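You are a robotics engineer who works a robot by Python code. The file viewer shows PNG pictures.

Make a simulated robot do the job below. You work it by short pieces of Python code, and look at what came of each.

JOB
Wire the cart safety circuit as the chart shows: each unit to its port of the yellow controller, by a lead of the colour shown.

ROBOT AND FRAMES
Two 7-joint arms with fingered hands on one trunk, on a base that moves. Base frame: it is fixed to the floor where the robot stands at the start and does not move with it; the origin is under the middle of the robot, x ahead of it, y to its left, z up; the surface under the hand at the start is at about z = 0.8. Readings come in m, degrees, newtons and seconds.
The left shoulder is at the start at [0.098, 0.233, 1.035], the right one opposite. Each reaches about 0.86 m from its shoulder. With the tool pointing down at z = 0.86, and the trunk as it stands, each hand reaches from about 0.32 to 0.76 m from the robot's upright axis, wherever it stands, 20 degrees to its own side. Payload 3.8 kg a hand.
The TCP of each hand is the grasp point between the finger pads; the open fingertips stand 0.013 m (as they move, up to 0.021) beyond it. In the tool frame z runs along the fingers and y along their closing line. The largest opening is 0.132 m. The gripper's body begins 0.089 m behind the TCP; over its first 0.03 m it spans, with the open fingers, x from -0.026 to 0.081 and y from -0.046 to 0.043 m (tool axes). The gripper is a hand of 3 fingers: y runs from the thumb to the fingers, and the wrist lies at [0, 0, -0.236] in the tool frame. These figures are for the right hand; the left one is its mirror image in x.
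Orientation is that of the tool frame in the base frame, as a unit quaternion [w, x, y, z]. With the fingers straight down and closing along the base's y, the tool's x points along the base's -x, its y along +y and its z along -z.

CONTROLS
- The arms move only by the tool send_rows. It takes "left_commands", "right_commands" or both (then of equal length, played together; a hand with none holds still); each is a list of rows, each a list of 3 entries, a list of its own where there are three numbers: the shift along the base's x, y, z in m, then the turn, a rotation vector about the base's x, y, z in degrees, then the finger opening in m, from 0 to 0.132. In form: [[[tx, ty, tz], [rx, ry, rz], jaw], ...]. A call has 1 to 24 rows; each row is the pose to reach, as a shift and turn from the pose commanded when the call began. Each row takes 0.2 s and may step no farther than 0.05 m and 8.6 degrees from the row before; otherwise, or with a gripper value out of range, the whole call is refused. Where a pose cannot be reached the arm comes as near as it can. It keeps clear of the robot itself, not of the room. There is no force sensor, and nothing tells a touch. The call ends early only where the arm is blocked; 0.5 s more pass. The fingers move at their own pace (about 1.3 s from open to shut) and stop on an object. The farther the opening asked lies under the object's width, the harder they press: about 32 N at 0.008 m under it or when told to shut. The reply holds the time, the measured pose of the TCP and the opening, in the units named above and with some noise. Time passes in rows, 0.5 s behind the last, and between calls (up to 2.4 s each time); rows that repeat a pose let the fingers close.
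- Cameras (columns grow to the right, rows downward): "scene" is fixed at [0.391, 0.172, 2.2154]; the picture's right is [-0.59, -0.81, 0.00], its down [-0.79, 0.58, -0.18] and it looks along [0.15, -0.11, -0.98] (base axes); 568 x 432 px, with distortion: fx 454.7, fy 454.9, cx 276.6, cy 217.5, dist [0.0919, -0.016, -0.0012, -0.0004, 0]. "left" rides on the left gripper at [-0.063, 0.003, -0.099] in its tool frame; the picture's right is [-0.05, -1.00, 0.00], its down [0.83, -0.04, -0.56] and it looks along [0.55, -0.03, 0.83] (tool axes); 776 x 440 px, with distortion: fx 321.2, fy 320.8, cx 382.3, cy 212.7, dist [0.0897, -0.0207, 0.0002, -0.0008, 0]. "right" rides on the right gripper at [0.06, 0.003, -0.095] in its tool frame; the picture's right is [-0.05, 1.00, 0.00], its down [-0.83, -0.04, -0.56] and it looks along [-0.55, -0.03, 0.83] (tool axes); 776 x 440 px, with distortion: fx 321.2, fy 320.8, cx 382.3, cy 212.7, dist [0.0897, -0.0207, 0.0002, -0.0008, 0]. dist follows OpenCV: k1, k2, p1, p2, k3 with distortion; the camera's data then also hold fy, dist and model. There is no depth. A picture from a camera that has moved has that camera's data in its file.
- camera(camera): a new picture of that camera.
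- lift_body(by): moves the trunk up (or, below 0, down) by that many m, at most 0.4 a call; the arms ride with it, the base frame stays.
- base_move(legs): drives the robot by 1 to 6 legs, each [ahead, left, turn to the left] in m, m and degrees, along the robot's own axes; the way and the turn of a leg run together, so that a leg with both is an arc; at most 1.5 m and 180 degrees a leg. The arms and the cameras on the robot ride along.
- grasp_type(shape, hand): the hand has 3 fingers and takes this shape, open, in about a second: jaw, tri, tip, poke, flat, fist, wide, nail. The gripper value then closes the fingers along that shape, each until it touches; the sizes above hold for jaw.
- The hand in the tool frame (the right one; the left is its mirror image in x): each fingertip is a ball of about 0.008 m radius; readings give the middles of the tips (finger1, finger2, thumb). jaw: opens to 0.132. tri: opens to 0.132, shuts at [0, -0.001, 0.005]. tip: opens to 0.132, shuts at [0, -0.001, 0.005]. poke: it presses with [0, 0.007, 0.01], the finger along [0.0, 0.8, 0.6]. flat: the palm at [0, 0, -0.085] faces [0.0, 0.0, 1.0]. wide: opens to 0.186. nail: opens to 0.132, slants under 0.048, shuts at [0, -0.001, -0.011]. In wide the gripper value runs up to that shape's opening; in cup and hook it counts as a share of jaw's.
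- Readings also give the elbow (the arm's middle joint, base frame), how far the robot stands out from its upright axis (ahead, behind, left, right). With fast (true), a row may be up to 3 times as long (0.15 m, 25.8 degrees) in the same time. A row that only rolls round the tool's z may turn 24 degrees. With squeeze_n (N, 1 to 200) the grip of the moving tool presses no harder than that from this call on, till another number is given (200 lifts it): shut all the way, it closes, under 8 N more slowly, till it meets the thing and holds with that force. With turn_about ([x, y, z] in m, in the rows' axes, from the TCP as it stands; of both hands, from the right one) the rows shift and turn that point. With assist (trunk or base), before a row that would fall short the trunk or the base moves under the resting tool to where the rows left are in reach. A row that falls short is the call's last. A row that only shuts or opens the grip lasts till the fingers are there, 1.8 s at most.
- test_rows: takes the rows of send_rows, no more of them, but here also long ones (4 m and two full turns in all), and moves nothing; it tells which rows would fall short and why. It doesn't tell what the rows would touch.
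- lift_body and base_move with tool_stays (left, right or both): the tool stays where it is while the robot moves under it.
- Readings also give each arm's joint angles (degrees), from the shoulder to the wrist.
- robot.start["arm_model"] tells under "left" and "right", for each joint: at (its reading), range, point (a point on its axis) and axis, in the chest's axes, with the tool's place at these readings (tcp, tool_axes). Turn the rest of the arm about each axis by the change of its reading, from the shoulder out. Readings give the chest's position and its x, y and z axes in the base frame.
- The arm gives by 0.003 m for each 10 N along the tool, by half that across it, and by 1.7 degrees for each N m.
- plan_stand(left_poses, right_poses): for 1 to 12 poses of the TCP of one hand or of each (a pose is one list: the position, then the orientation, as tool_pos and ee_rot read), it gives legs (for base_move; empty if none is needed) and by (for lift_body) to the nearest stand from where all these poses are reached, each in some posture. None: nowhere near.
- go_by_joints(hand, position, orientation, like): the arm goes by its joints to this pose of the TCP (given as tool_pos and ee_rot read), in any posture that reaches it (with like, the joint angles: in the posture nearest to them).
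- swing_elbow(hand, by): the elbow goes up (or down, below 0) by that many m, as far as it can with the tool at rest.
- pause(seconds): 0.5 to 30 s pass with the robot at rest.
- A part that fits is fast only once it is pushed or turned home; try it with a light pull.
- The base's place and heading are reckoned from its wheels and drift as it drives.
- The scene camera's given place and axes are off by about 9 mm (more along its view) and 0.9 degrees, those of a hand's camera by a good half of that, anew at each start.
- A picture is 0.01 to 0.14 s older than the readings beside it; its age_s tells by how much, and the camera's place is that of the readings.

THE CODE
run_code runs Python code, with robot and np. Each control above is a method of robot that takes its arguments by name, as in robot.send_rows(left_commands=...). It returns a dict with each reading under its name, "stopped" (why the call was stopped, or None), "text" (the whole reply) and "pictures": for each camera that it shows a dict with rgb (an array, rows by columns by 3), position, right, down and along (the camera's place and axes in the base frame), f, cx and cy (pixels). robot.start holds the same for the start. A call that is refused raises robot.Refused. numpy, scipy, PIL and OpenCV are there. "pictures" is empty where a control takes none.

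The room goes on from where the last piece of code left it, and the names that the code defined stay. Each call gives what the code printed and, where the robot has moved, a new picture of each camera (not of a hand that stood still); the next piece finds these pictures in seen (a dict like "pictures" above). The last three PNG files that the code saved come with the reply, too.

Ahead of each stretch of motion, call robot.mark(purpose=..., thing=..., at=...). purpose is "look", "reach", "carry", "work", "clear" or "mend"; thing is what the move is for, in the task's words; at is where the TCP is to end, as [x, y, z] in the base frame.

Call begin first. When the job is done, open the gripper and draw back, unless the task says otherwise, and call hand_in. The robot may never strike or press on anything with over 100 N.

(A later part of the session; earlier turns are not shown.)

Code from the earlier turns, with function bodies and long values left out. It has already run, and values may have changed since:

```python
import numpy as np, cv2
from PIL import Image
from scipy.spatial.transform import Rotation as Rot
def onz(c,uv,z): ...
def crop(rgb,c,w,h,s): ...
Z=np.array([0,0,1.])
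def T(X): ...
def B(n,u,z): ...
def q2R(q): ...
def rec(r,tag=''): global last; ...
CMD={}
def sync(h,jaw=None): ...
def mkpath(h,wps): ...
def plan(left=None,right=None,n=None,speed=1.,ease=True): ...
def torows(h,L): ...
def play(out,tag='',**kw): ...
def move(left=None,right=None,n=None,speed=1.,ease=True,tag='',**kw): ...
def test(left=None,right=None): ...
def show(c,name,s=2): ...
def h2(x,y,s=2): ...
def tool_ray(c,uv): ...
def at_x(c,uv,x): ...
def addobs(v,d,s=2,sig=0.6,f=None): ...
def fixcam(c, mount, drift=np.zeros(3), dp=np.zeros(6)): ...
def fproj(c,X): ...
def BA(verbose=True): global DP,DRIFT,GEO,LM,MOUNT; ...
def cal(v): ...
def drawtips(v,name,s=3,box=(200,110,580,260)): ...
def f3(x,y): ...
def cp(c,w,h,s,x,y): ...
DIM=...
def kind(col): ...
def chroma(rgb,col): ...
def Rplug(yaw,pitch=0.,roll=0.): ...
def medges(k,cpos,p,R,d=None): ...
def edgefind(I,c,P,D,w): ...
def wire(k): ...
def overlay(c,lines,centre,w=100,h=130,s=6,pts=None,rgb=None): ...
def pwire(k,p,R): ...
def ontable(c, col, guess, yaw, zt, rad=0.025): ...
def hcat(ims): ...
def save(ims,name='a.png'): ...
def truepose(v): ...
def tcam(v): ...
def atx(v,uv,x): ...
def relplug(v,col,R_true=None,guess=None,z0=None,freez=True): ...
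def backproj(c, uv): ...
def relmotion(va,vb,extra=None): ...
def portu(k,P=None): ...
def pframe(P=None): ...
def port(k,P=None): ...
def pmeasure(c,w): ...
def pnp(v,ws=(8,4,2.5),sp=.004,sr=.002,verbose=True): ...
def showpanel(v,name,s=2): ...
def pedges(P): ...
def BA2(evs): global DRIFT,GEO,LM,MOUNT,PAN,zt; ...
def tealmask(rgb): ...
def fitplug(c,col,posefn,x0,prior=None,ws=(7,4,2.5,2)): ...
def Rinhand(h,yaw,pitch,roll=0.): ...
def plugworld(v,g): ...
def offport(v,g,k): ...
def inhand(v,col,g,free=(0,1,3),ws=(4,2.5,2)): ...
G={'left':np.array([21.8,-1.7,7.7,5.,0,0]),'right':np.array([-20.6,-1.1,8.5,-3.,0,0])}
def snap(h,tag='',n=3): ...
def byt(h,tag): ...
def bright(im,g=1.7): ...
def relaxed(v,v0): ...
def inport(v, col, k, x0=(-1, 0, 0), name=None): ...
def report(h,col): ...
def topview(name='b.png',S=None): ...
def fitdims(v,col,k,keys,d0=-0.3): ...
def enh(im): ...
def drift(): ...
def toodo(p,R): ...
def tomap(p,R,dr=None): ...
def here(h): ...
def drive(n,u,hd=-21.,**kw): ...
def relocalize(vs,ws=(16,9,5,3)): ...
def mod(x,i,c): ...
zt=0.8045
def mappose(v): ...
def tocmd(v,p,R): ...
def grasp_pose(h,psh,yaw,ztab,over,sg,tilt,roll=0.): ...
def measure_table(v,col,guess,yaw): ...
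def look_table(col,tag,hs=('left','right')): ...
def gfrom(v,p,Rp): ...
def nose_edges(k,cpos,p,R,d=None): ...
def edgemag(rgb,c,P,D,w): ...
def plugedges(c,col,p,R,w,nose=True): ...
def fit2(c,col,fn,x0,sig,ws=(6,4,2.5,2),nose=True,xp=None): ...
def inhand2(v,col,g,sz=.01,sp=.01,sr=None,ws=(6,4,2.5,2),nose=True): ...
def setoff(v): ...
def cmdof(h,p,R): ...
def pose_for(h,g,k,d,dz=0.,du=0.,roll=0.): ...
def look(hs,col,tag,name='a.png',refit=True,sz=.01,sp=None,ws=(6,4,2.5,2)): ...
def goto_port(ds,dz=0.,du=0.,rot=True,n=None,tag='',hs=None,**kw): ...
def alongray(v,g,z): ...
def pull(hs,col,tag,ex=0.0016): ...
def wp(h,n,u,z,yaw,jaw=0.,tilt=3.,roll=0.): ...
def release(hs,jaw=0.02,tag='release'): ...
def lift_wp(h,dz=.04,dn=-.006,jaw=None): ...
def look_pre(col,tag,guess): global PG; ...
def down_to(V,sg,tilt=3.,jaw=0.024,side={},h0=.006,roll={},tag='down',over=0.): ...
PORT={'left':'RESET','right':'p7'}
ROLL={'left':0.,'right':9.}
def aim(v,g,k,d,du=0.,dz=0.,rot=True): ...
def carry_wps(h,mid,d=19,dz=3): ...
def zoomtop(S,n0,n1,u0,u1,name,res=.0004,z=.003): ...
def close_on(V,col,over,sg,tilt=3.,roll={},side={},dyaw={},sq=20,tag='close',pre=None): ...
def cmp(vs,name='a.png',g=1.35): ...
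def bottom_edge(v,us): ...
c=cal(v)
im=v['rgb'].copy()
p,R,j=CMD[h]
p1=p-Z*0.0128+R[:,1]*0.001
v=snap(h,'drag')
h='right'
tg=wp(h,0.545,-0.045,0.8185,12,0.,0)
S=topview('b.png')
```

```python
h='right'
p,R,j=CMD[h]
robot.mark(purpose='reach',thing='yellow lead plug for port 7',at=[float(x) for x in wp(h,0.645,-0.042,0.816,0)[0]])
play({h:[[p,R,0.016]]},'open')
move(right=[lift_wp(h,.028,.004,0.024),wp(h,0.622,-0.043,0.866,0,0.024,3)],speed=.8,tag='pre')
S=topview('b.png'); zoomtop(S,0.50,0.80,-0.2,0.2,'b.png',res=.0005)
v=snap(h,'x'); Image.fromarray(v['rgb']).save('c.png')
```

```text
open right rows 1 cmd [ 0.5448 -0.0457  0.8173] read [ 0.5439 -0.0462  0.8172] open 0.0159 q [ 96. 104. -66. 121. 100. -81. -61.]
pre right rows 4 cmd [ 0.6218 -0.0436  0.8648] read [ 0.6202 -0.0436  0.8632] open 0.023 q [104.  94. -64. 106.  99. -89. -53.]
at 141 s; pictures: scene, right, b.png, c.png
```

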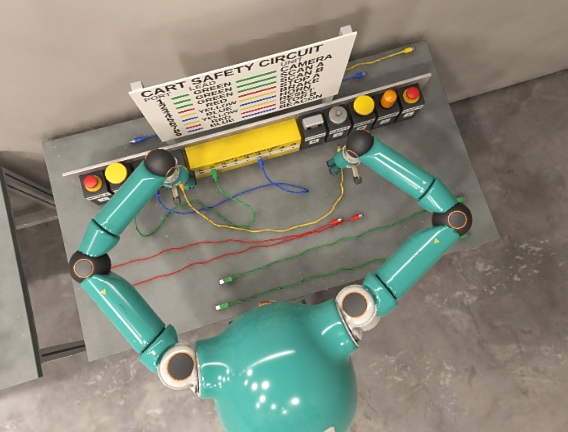

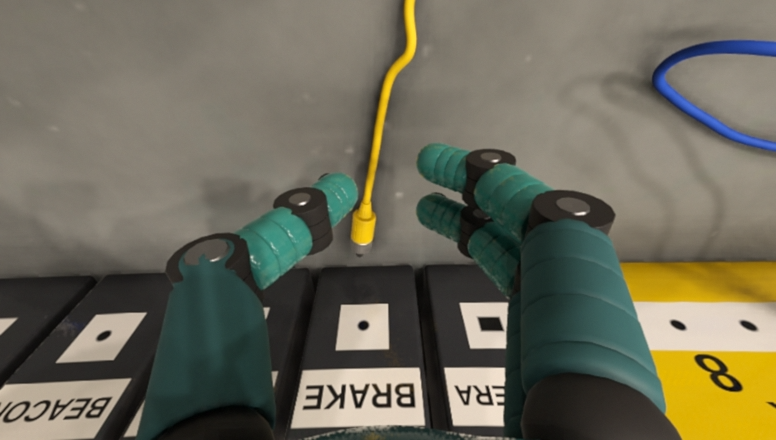

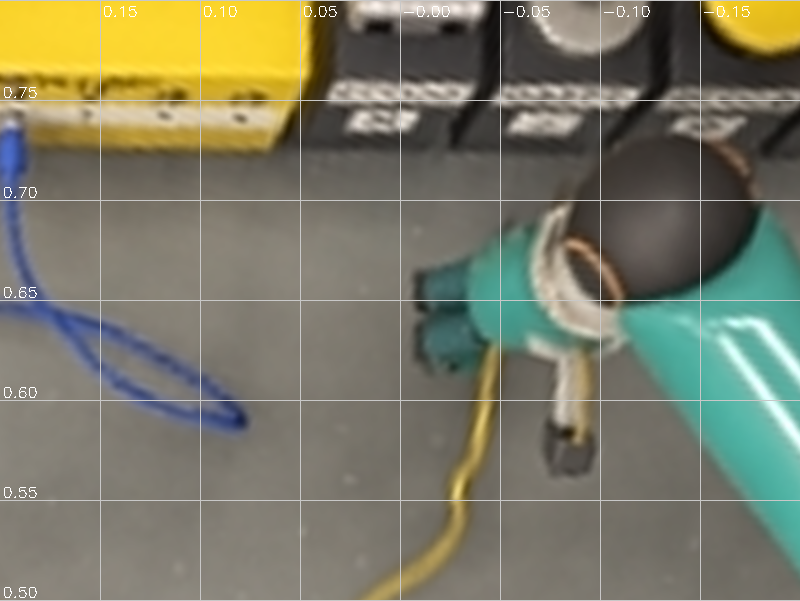

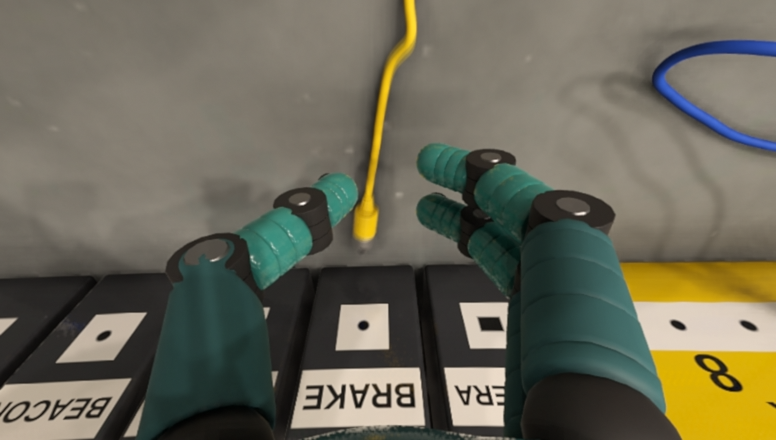

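```python
v=snap('right','x'); v['dp']=np.zeros(6); c=cal(v)
g=onz(c,(366,226),zt+.007) if True else None
print(T(g))
V=look_pre('yellow','pre',{'right':(g,-3)})
print(DIM)
```

```text
[[ 0.6784 -0.0575  0.8115]]
pnp right pre 211 med 0.08 dp [ 1.42  0.7  -0.09] [0.16 0.03 0.16]
  right on table [702.4 -64.5 811.8] -12.5 free [706.9 -65.1 807.1 -12.2] tool [620.3 -40.9 865. ]
{'rca': {'r': 0.00725, 'x0': -0.028, 'x1': -0.0097, 'pin': 0.0097, 'rp': 0.0024, 'rc': 0.0072, 'xc': 0.0}, 'box': {'w': np.float64(0.007233568104273164), 'h': np.float64(0.006812021622818295), 'x0': np.float64(-0.02671132665201689), 'x1': 0.0, 'pin': 0.011, 'nw': 0.00585, 'nh': 0.004}}
at 143 s; pictures: a.png
```

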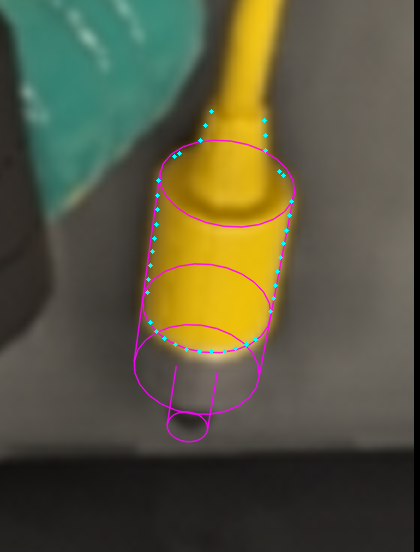

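```python
ims=[]
for i in range(3):
    c=robot.camera(camera='right')['pictures']['right']; ims.append(bright(crop(c['rgb'],(366,215),50,70,7),1.3))
Image.fromarray(hcat(ims)).save('b.png')
V=look_pre('yellow','pre',{'right':(B(0.683,-0.060,zt+.007),-8)})
S=topview('c.png'); zoomtop(S,0.50,0.80,-0.2,0.2,'c.png',res=.0005)
```

```text
pnp right pre 212 med 0.08 dp [ 1.42  0.69 -0.09] [0.16 0.03 0.16]
  right on table [702.4 -64.5 811.8] -12.4 free [706.8 -65.1 807.1 -12.2] tool [620.3 -40.9 865. ]
at 143 s; pictures: b.png, a.png, c.png
```

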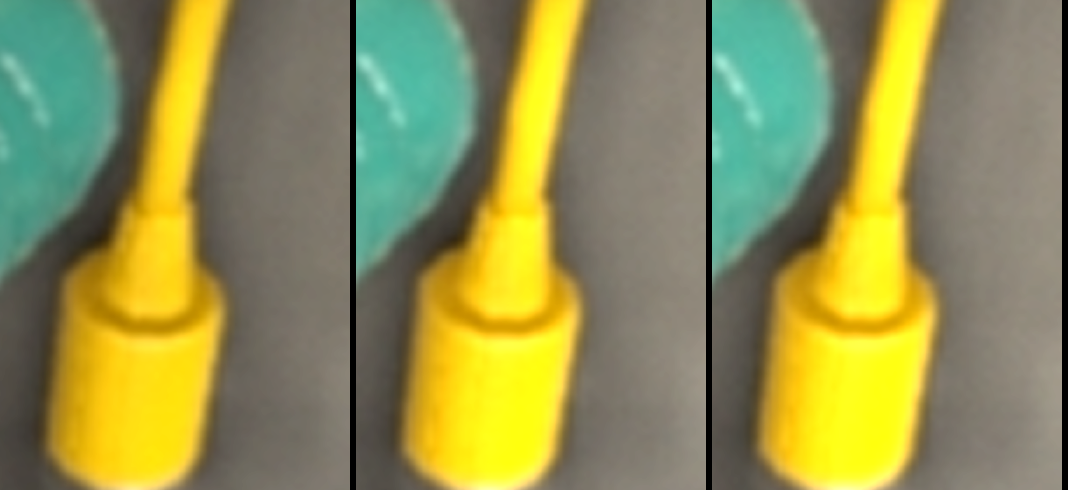

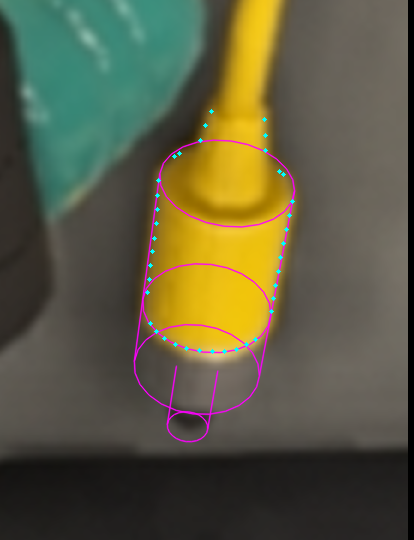

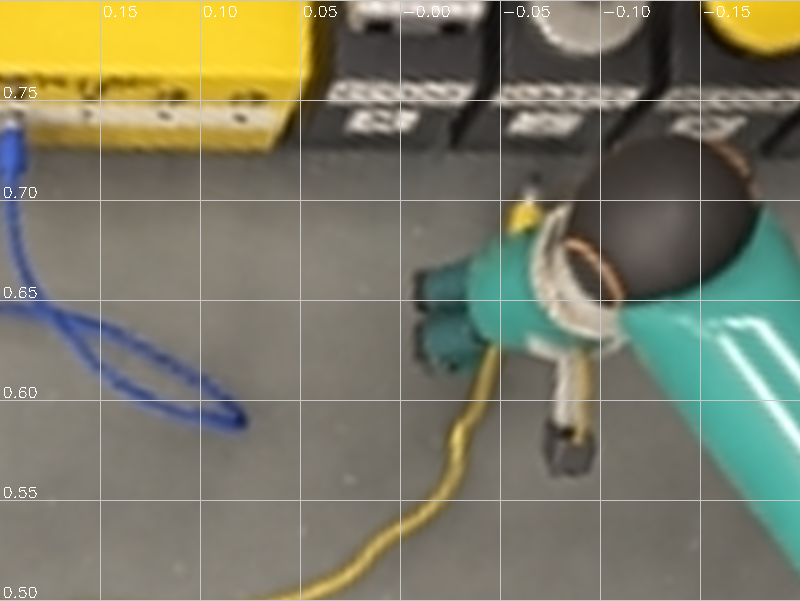

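```python
r=down_to(V,0.0205,3.,0.024,h0=.007)
V=look_table('yellow','tab',('right',))
```

```text
down right rows 4 cmd [ 0.6837 -0.0622  0.8249] read [ 0.6837 -0.0609  0.8235] open 0.023 q [102.  84. -66.  89.  94. -88. -48.]
pnp right tab 122 med 0.09 dp [ 0.66 -0.2  -0.33] [-0.01 -0.03  0.1 ]
  right on table [702.8 -64.5 811.8] -12.4 free [704.5 -64.8 809.3 -12.2] tool [683.8 -59.3 825.5]
at 144 s; pictures: scene, right, a.png
```

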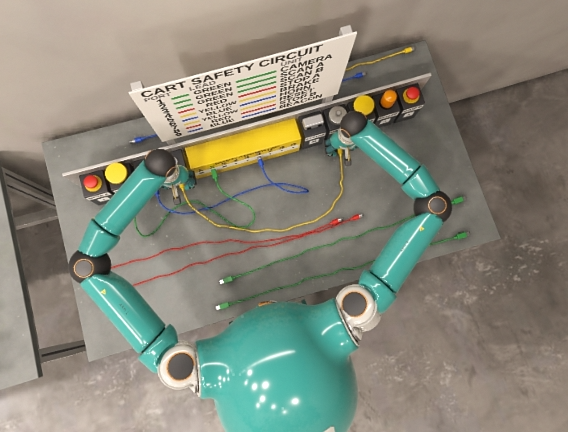

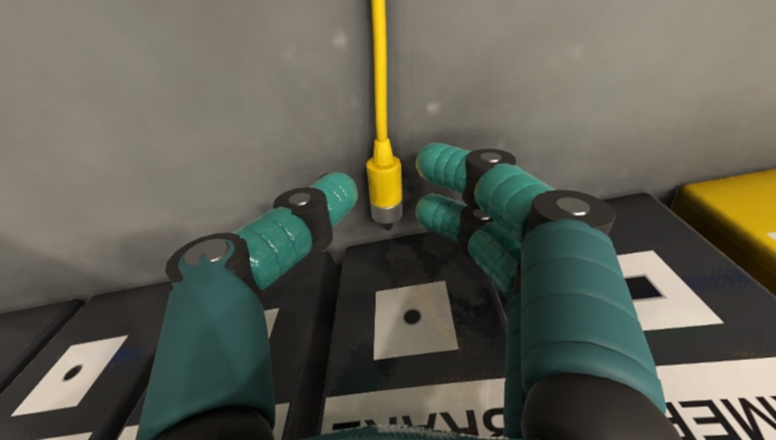

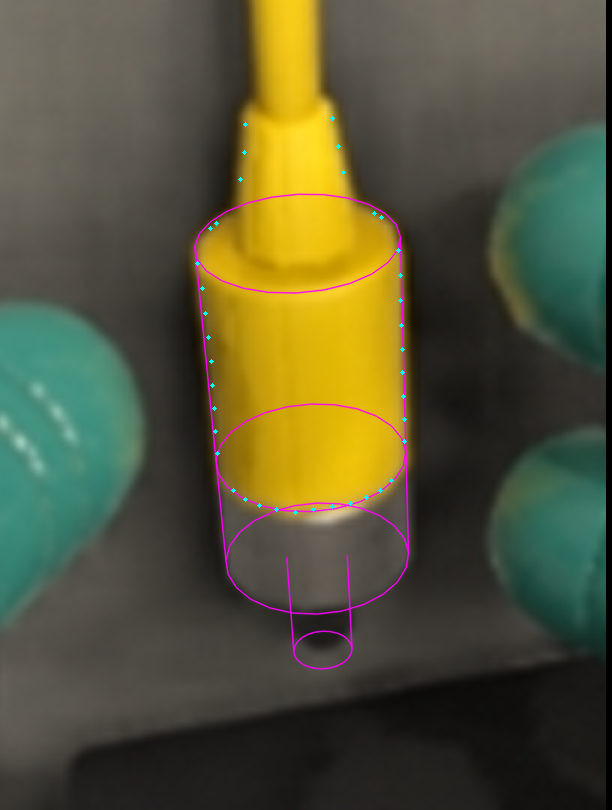

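```python
V2=close_on(V,'yellow',0.003,0.0205,3.,sq=8)
```

```text
close right rows 4 cmd [ 0.6825 -0.0624  0.8145] read [ 0.6844 -0.0623  0.8159] open 0.0082 q [101.  84. -66.  90.  93. -87. -48.]
pnp right close 115 med 0.10 dp [ 1.25 -0.08  0.69] [ 0.07 -0.02  0.17]
  right [[0.0121, 0.0122, 0.0054], [-0.0116, 0.0128, 0.0057], [-0.0004, -0.0124, 0.0047]] expected [-20.    0.5   6.5   0.1   2.9   0.2] fit [-19.6  -1.1   6.5  -6.2   2.9   0.2] free z [-20.8   8.2] 1.0 tool z 817.2 read z 0.8159 tool-cmd [1.1 1.8 2.7] before [0.9 2.9 0.6]
at 146 s; pictures: scene, right, a.png
```

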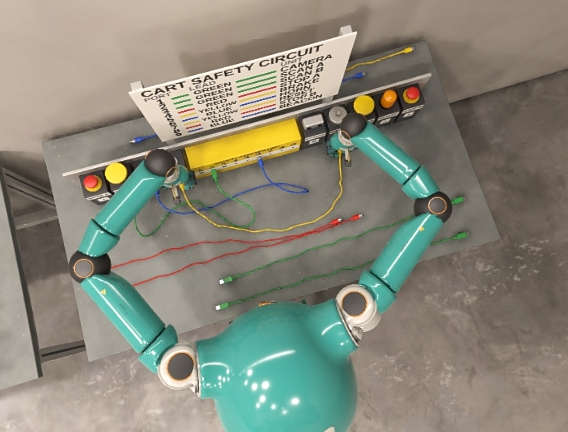

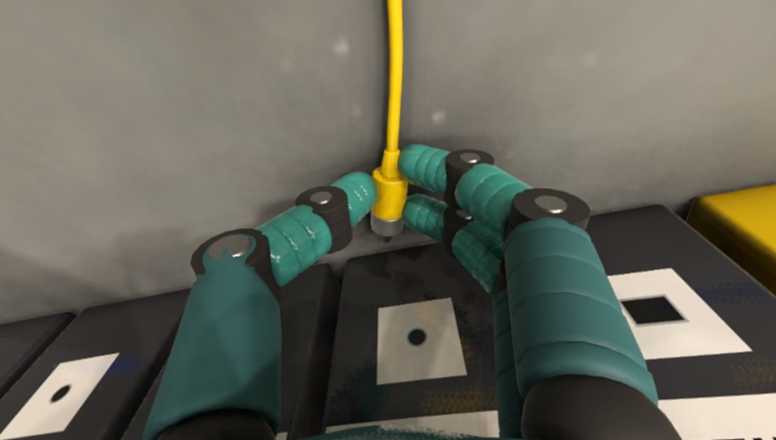

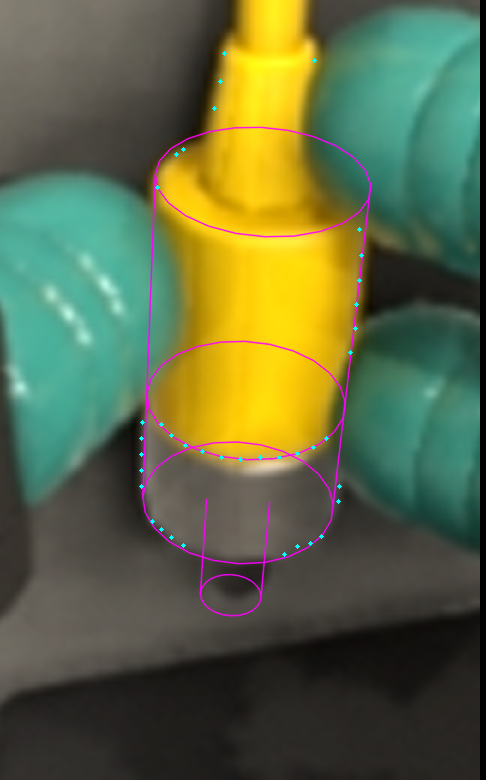

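```python
h='right'; PORT[h]='p7'; ROLL[h]=9.
W=[lift_wp(h,.018,-.003,0.)]+carry_wps(h,[(0.668,-0.03,0.868,-6),(0.668,0.08,0.884,2,0,3,4)],d=17,dz=2)
robot.mark(purpose='carry',thing='yellow lead plug to port 7',at=[float(x) for x in W[-1][0]])
r=move(right=W,speed=.7,tag='carry'); print(r['right_fingertips'])
V={}
look(('right',),'yellow','carry')
```

```text
carry right rows 10 cmd [0.6907 0.1569 0.8613] read [0.6916 0.155  0.8607] open 0.0082 q [110.  64. -63.  93.  97. -88. -42.]
[[0.0121, 0.0122, 0.0054], [-0.012, 0.0134, 0.0048], [-0.0004, -0.0124, 0.0047]]
   right 120 g [-19.1  -1.3   6.5  -5.8   2.9   0.2] res 0.46 OFF PORT [-17.6  -2.7   2.4   0.5   0.1   9.1] | free z,pitch [10.9  1.9] [0.8 1.7] | tool-cmd [0.7 0.3 1. ]
at 148 s; pictures: scene, right, a.png
```

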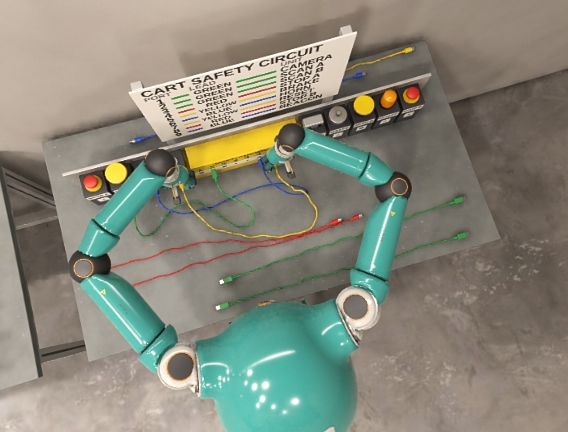

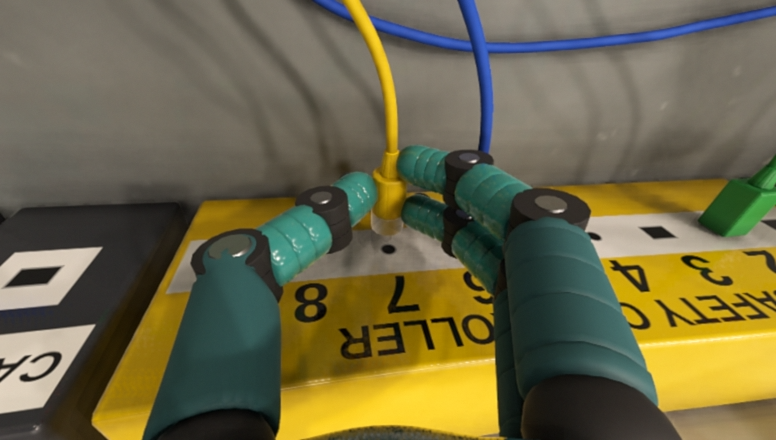

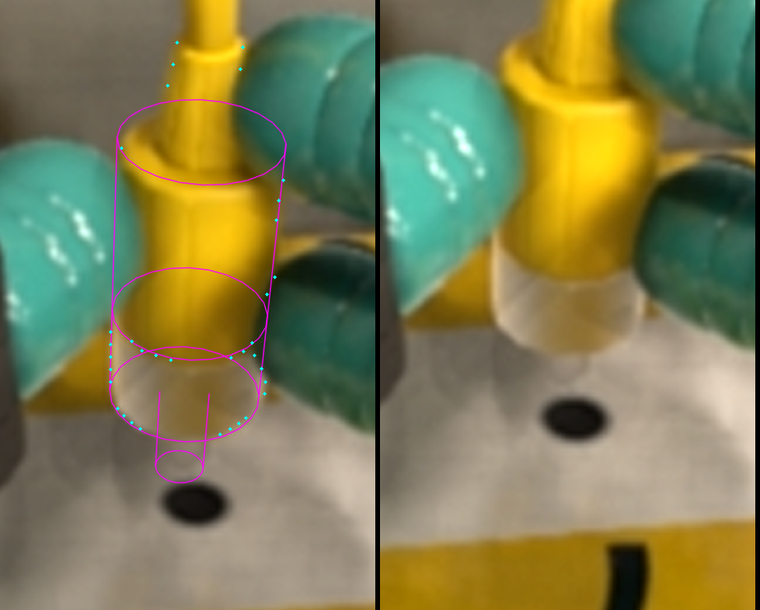

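```python
a=V2['right']['rgb']; b=V['right']['rgb']
A=bright(crop(a,(387,195),70,120,8),1.3); Bb=bright(crop(b,(387,195),70,120,8),1.4)
im=hcat([A,Bb]).copy()
for y in range(0,im.shape[0],80): cv2.line(im,(0,y),(im.shape[1],y),(255,0,255),1)
Image.fromarray(im).save('a.png')
```

```text
at 148 s; pictures: a.png
```

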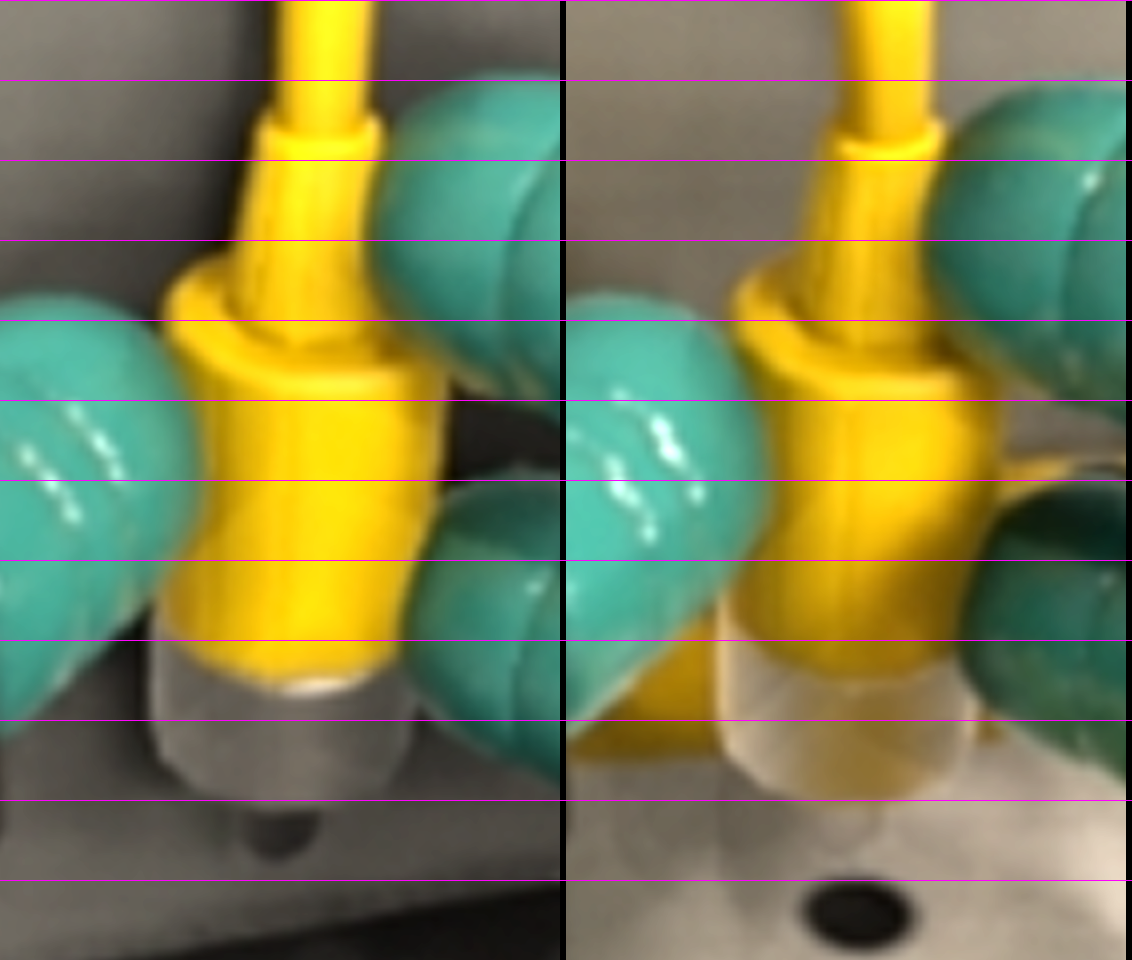

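```python
h='right'
g=G[h].copy(); g[0]=-19.5; g[2]=7.1; g[4]=1.2
g,im,info=inhand2(V[h],'yellow',g,ws=(3,2)); print(g.round(1),offport(V[h],g,'p7').round(1)); G[h]=g
robot.mark(purpose='work',thing='yellow lead plug into port 7',at=[float(x) for x in aim(V[h],G[h],'p7',0)[0]])
goto_port([13,10.3],n=2,tag='mouth',hs=('right',))
look(('right',),'yellow','mouth')
```

```text
[-19.3  -1.4   7.1  -6.4   1.2   0.2] [-17.4  -2.7   1.8   0.2  -1.7   9.1]
mouth right rows 2 cmd [0.6976 0.1595 0.859 ] read [0.6975 0.1585 0.8579] open 0.0082 q [110.  64. -64.  93.  95. -87. -41.]
{'right': [[0.0121, 0.0122, 0.0054], [-0.012, 0.0134, 0.0048], [-0.0004, -0.0124, 0.0047]]}
   right 99 g [-19.4  -1.3   7.1  -6.7   1.2   0.2] res 0.30 OFF PORT [-10.3   1.2  -0.5  -0.6  -0.2   9.2] | free z,pitch [9.6 2. ] [0.9 1.6] | tool-cmd [0.6 1.5 0.5]
at 149 s; pictures: scene, right, a.png
```

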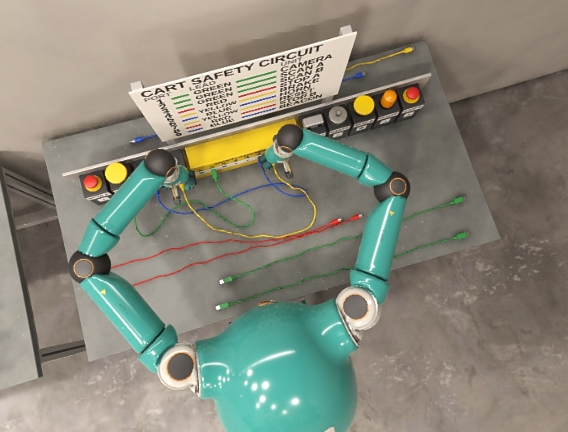

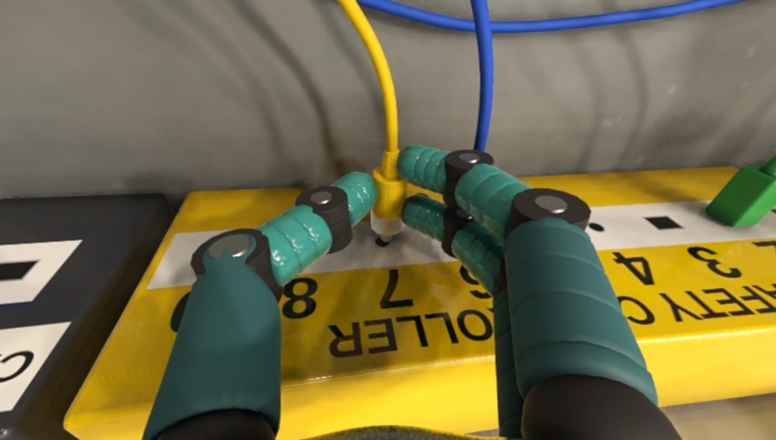

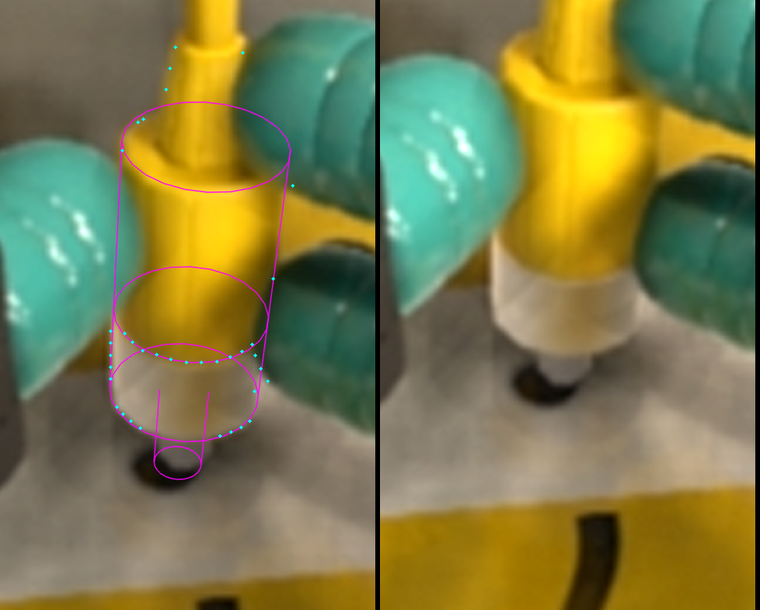

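```python
h='right'
NEU={h:V[h]}
W=[[aim(V[h],G[h],'p7',d,du=-0.2,dz=0.1,rot=False)[0],CMD[h][1],0.] for d in (10.3,9.5,7,4.5)]
r=play({h:W},'in'); print(r['right_fingertips'])
look(('right',),'yellow','in')
```

```text
in right rows 4 cmd [0.7034 0.1581 0.8596] read [0.7002 0.1582 0.8577] open 0.0083 q [110.  64. -64.  91.  95. -87. -42.]
[[0.0121, 0.0122, 0.0054], [-0.012, 0.0134, 0.0048], [-0.0004, -0.0124, 0.0047]]
   right 98 g [-19.2  -1.7   7.1  -7.8   1.2   0.2] res 0.25 OFF PORT [-7.  -0.5  0.2 -1.6 -0.4  9.1] | free z,pitch [8.7 3.8] [0.9 1.5] | tool-cmd [-1.7  1.6  0.7]
at 150 s; pictures: scene, a.png
```

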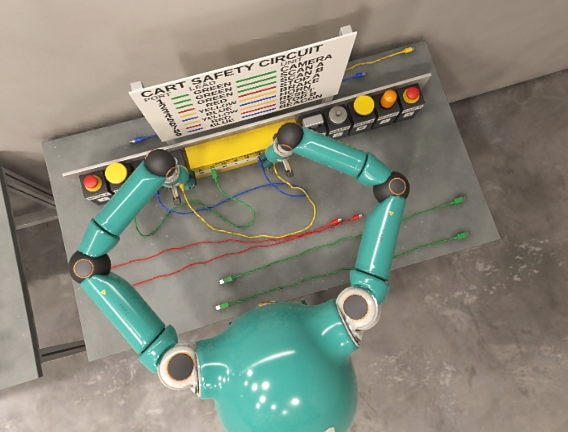

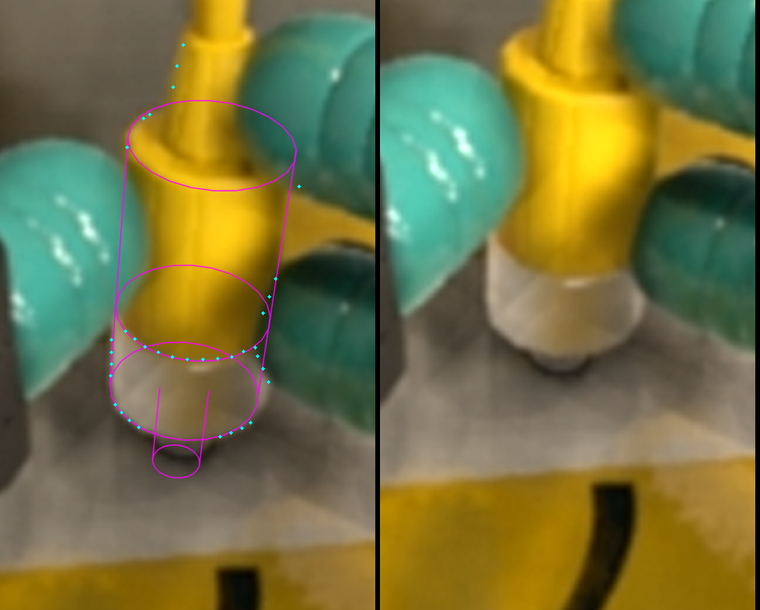

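```python
h='right'
f_=pframe()[1][:,0]; p,R,_=CMD[h]
r=play({h:[[p+f_*.0015,R,0.],[p+f_*.003,R,0.]]},'in2',squeeze_n=12); print(r['right_fingertips'])
vprev=V[h]
look(('right',),'yellow','in2')
cmp([NEU[h],vprev,V[h]],'b.png')
```

```text
in2 right rows 2 cmd [0.7064 0.158  0.8596] read [0.7022 0.1581 0.8582] open 0.0084 q [110.  63. -64.  91.  95. -88. -42.]
[[0.0121, 0.0122, 0.0054], [-0.012, 0.0134, 0.0048], [-0.0004, -0.0124, 0.0047]]
   right 100 g [-19.   -1.6   7.1  -8.    1.2   0.2] res 0.21 OFF PORT [-6.  -0.6  0.1 -1.8 -0.6  9.1] | free z,pitch [9.1 3.6] [0.9 1.6] | tool-cmd [-3.5  1.4  0.6]
at 151 s; pictures: scene, a.png, b.png
```

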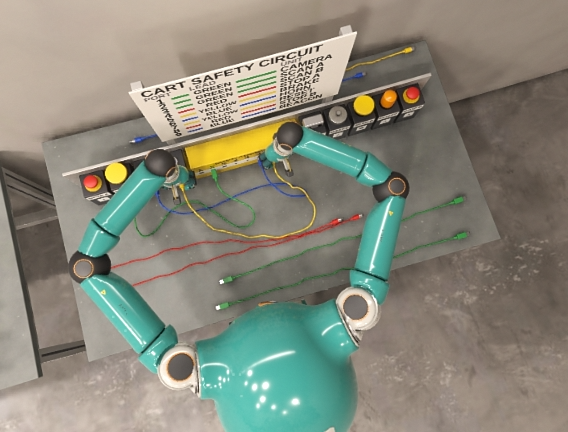

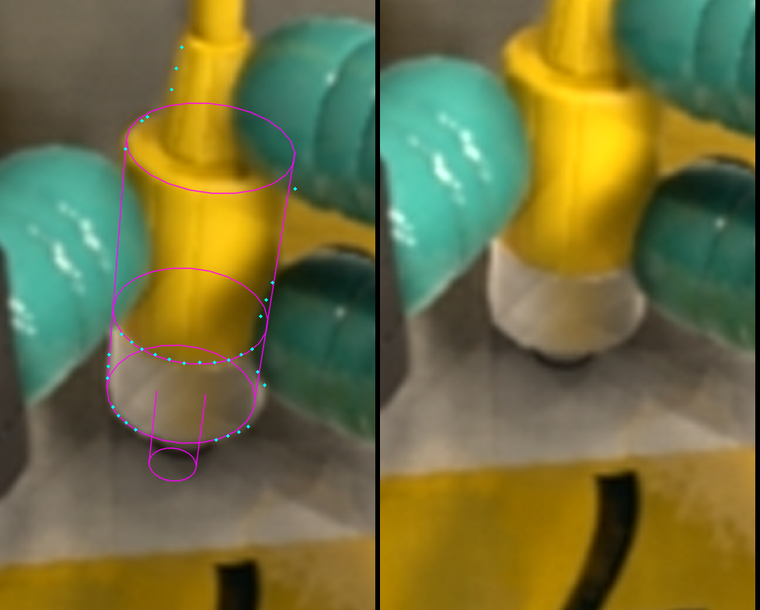

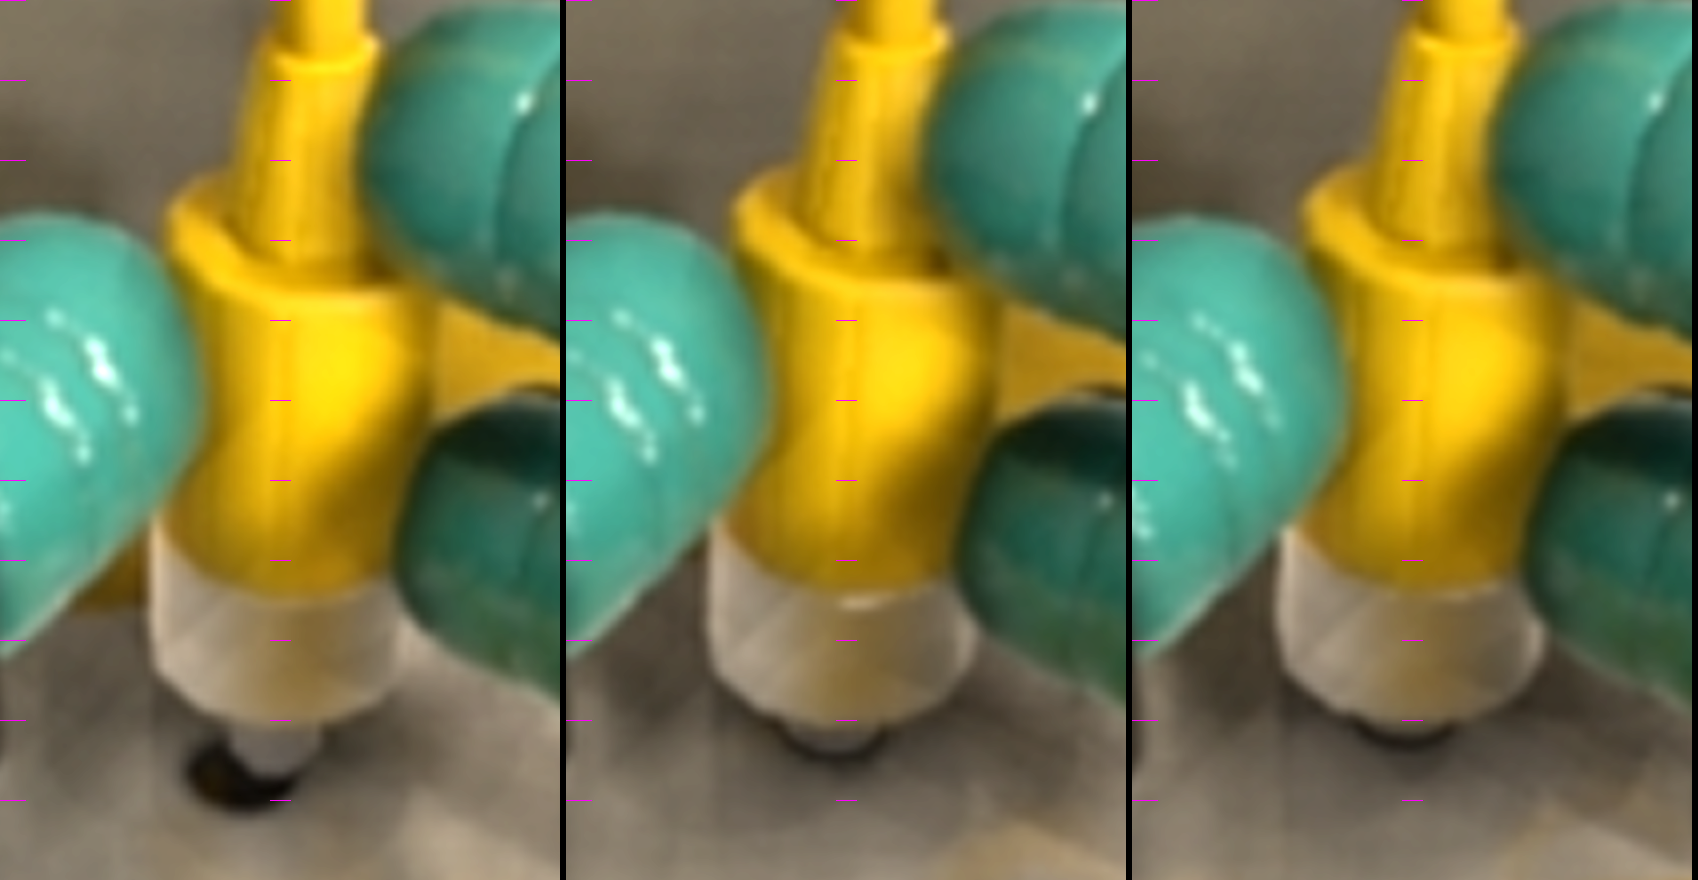

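```python
h='right'
def turn_about_pin(h,dyaw=0.,dpitch=0.,dd=0.,du=0.,dz=0.,base=None):
    # dpitch>0: nose up ; pivot at the mouth of the hole
    o,Rp=pframe(); p,R,_=base or CMD[h]; v=V[h]; piv=toodo(port(PORT[h]),np.eye(3))[0]; arm=truepose(v)[0]-piv
    dR=(Rot.from_rotvec(Rp[:,2]*np.radians(dyaw))*Rot.from_rotvec(-Rp[:,1]*np.radians(dpitch))).as_matrix()
    return [p+(dR@arm-arm)+Rp@np.array([dd,du,dz])*1e-3,dR@R,0.]
W=[turn_about_pin(h,1.2,-1.,0.),turn_about_pin(h,2.2,-1.8,1.),turn_about_pin(h,2.2,-1.8,2.)]
r=play({h:W},'square',squeeze_n=15); print(r['right_fingertips'])
vprev=V[h]
look(('right',),'yellow','sq')
cmp([NEU[h],vprev,V[h]],'b.png')
```

```text
square right rows 3 cmd [0.7087 0.157  0.8604] read [0.704  0.1569 0.8594] open 0.0085 q [111.  62. -64.  88.  96. -90. -47.]
[[0.0121, 0.0122, 0.0054], [-0.012, 0.0134, 0.0048], [-0.0004, -0.0124, 0.0047]]
   right 104 g [-18.7  -1.6   7.1  -7.8   1.2   0.2] res 0.17 OFF PORT [-5.3 -1.   0.6  0.9 -2.5  8.8] | free z,pitch [9.4 2.5] [0.9 1.6] | tool-cmd [-4.5  1.2  1. ]
at 151 s; pictures: scene, a.png, b.png
```

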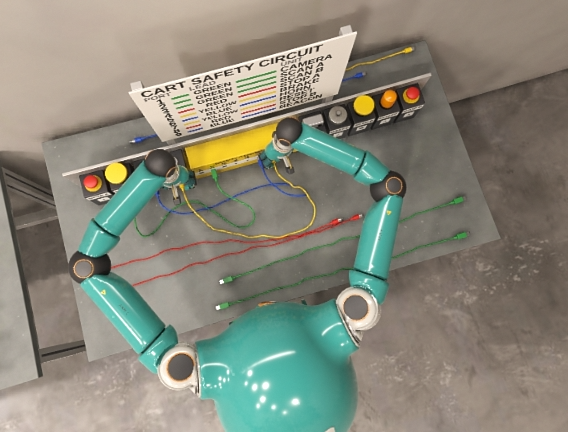

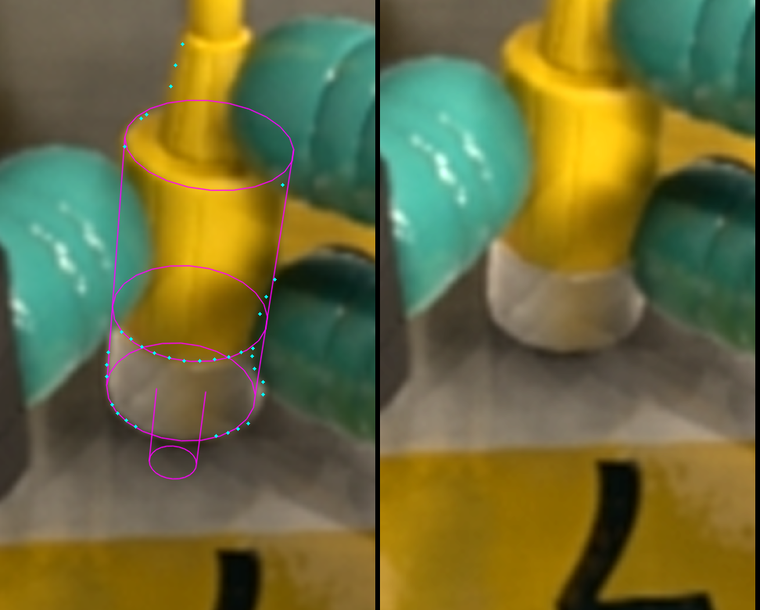

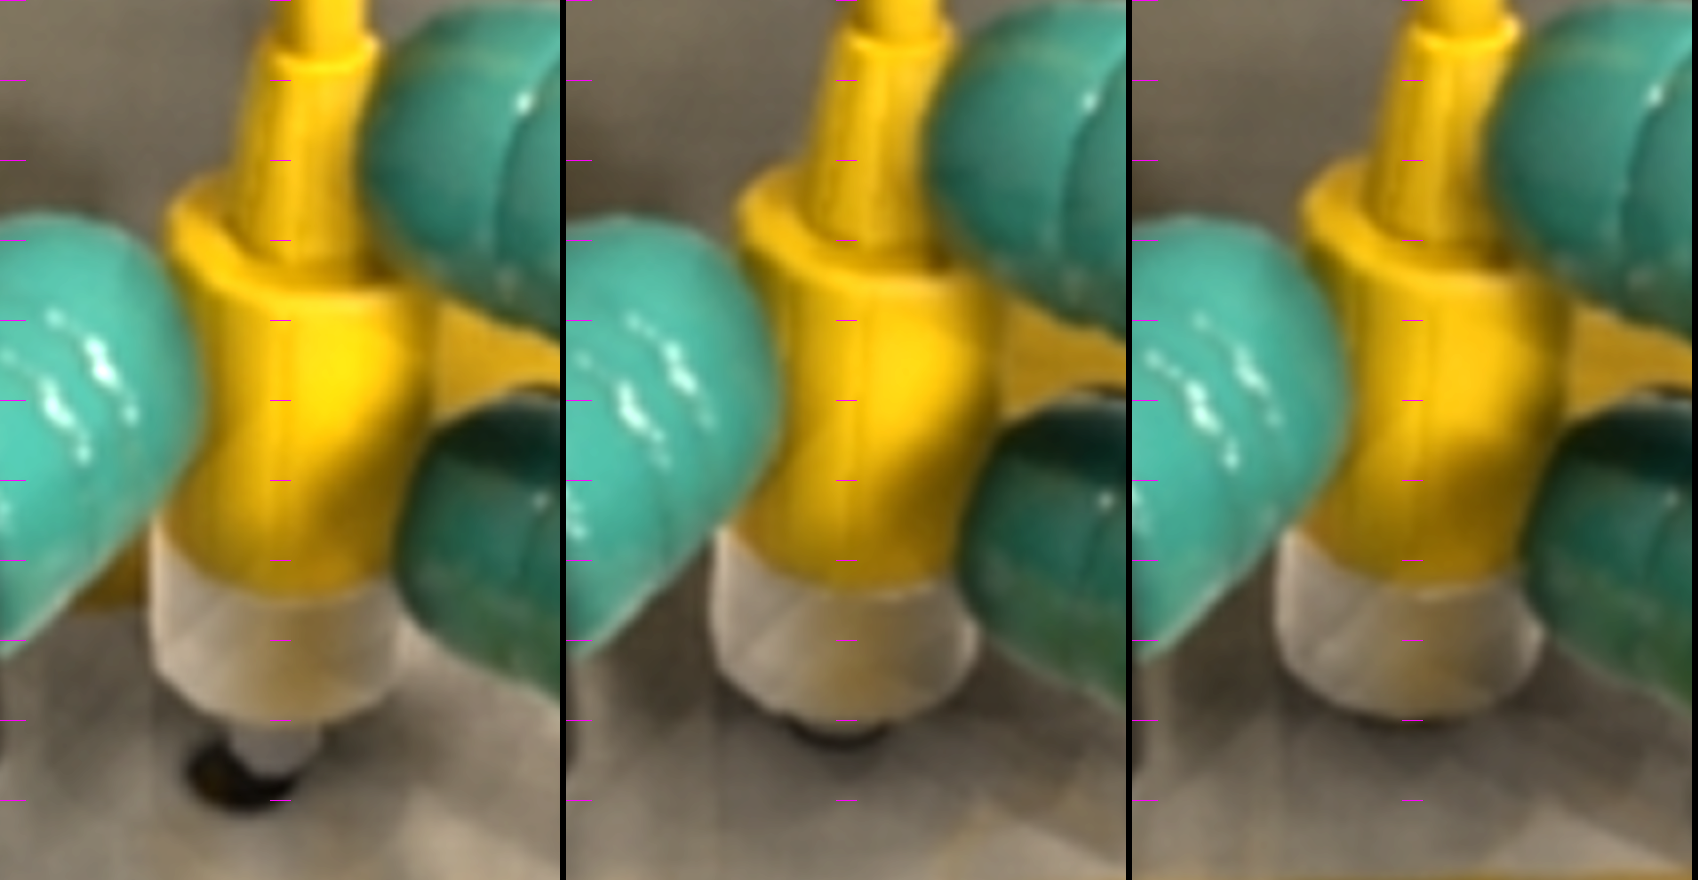

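```python
h='right'
W=[turn_about_pin(h,0,0,.5),turn_about_pin(h,-.3,0.3,1.8,du=.3),turn_about_pin(h,-.5,0.5,3.2,du=.4),turn_about_pin(h,-.5,0.5,4.,du=.4)]
r=play({h:W},'push',squeeze_n=22); print(r['right_fingertips'])
vprev=V[h]
look(('right',),'yellow','push')
cmp([NEU[h],vprev,V[h]],'b.png')
```

```text
push right rows 4 cmd [0.7126 0.1575 0.8602] read [0.7076 0.1559 0.8593] open 0.0088 q [111.  62. -64.  87.  96. -90. -46.]
[[0.0121, 0.0122, 0.0054], [-0.0116, 0.0118, 0.0049], [-0.0005, -0.0114, 0.0032]]
   right 105 g [-18.8  -1.6   7.1  -7.9   1.2   0.2] res 0.18 OFF PORT [-1.  -0.8  0.5  0.1 -2.3  8.8] | free z,pitch [9.9 1.8] [1.  2.1] | tool-cmd [-4.3  1.   1.1]
at 152 s; pictures: scene, right, a.png, b.png
```

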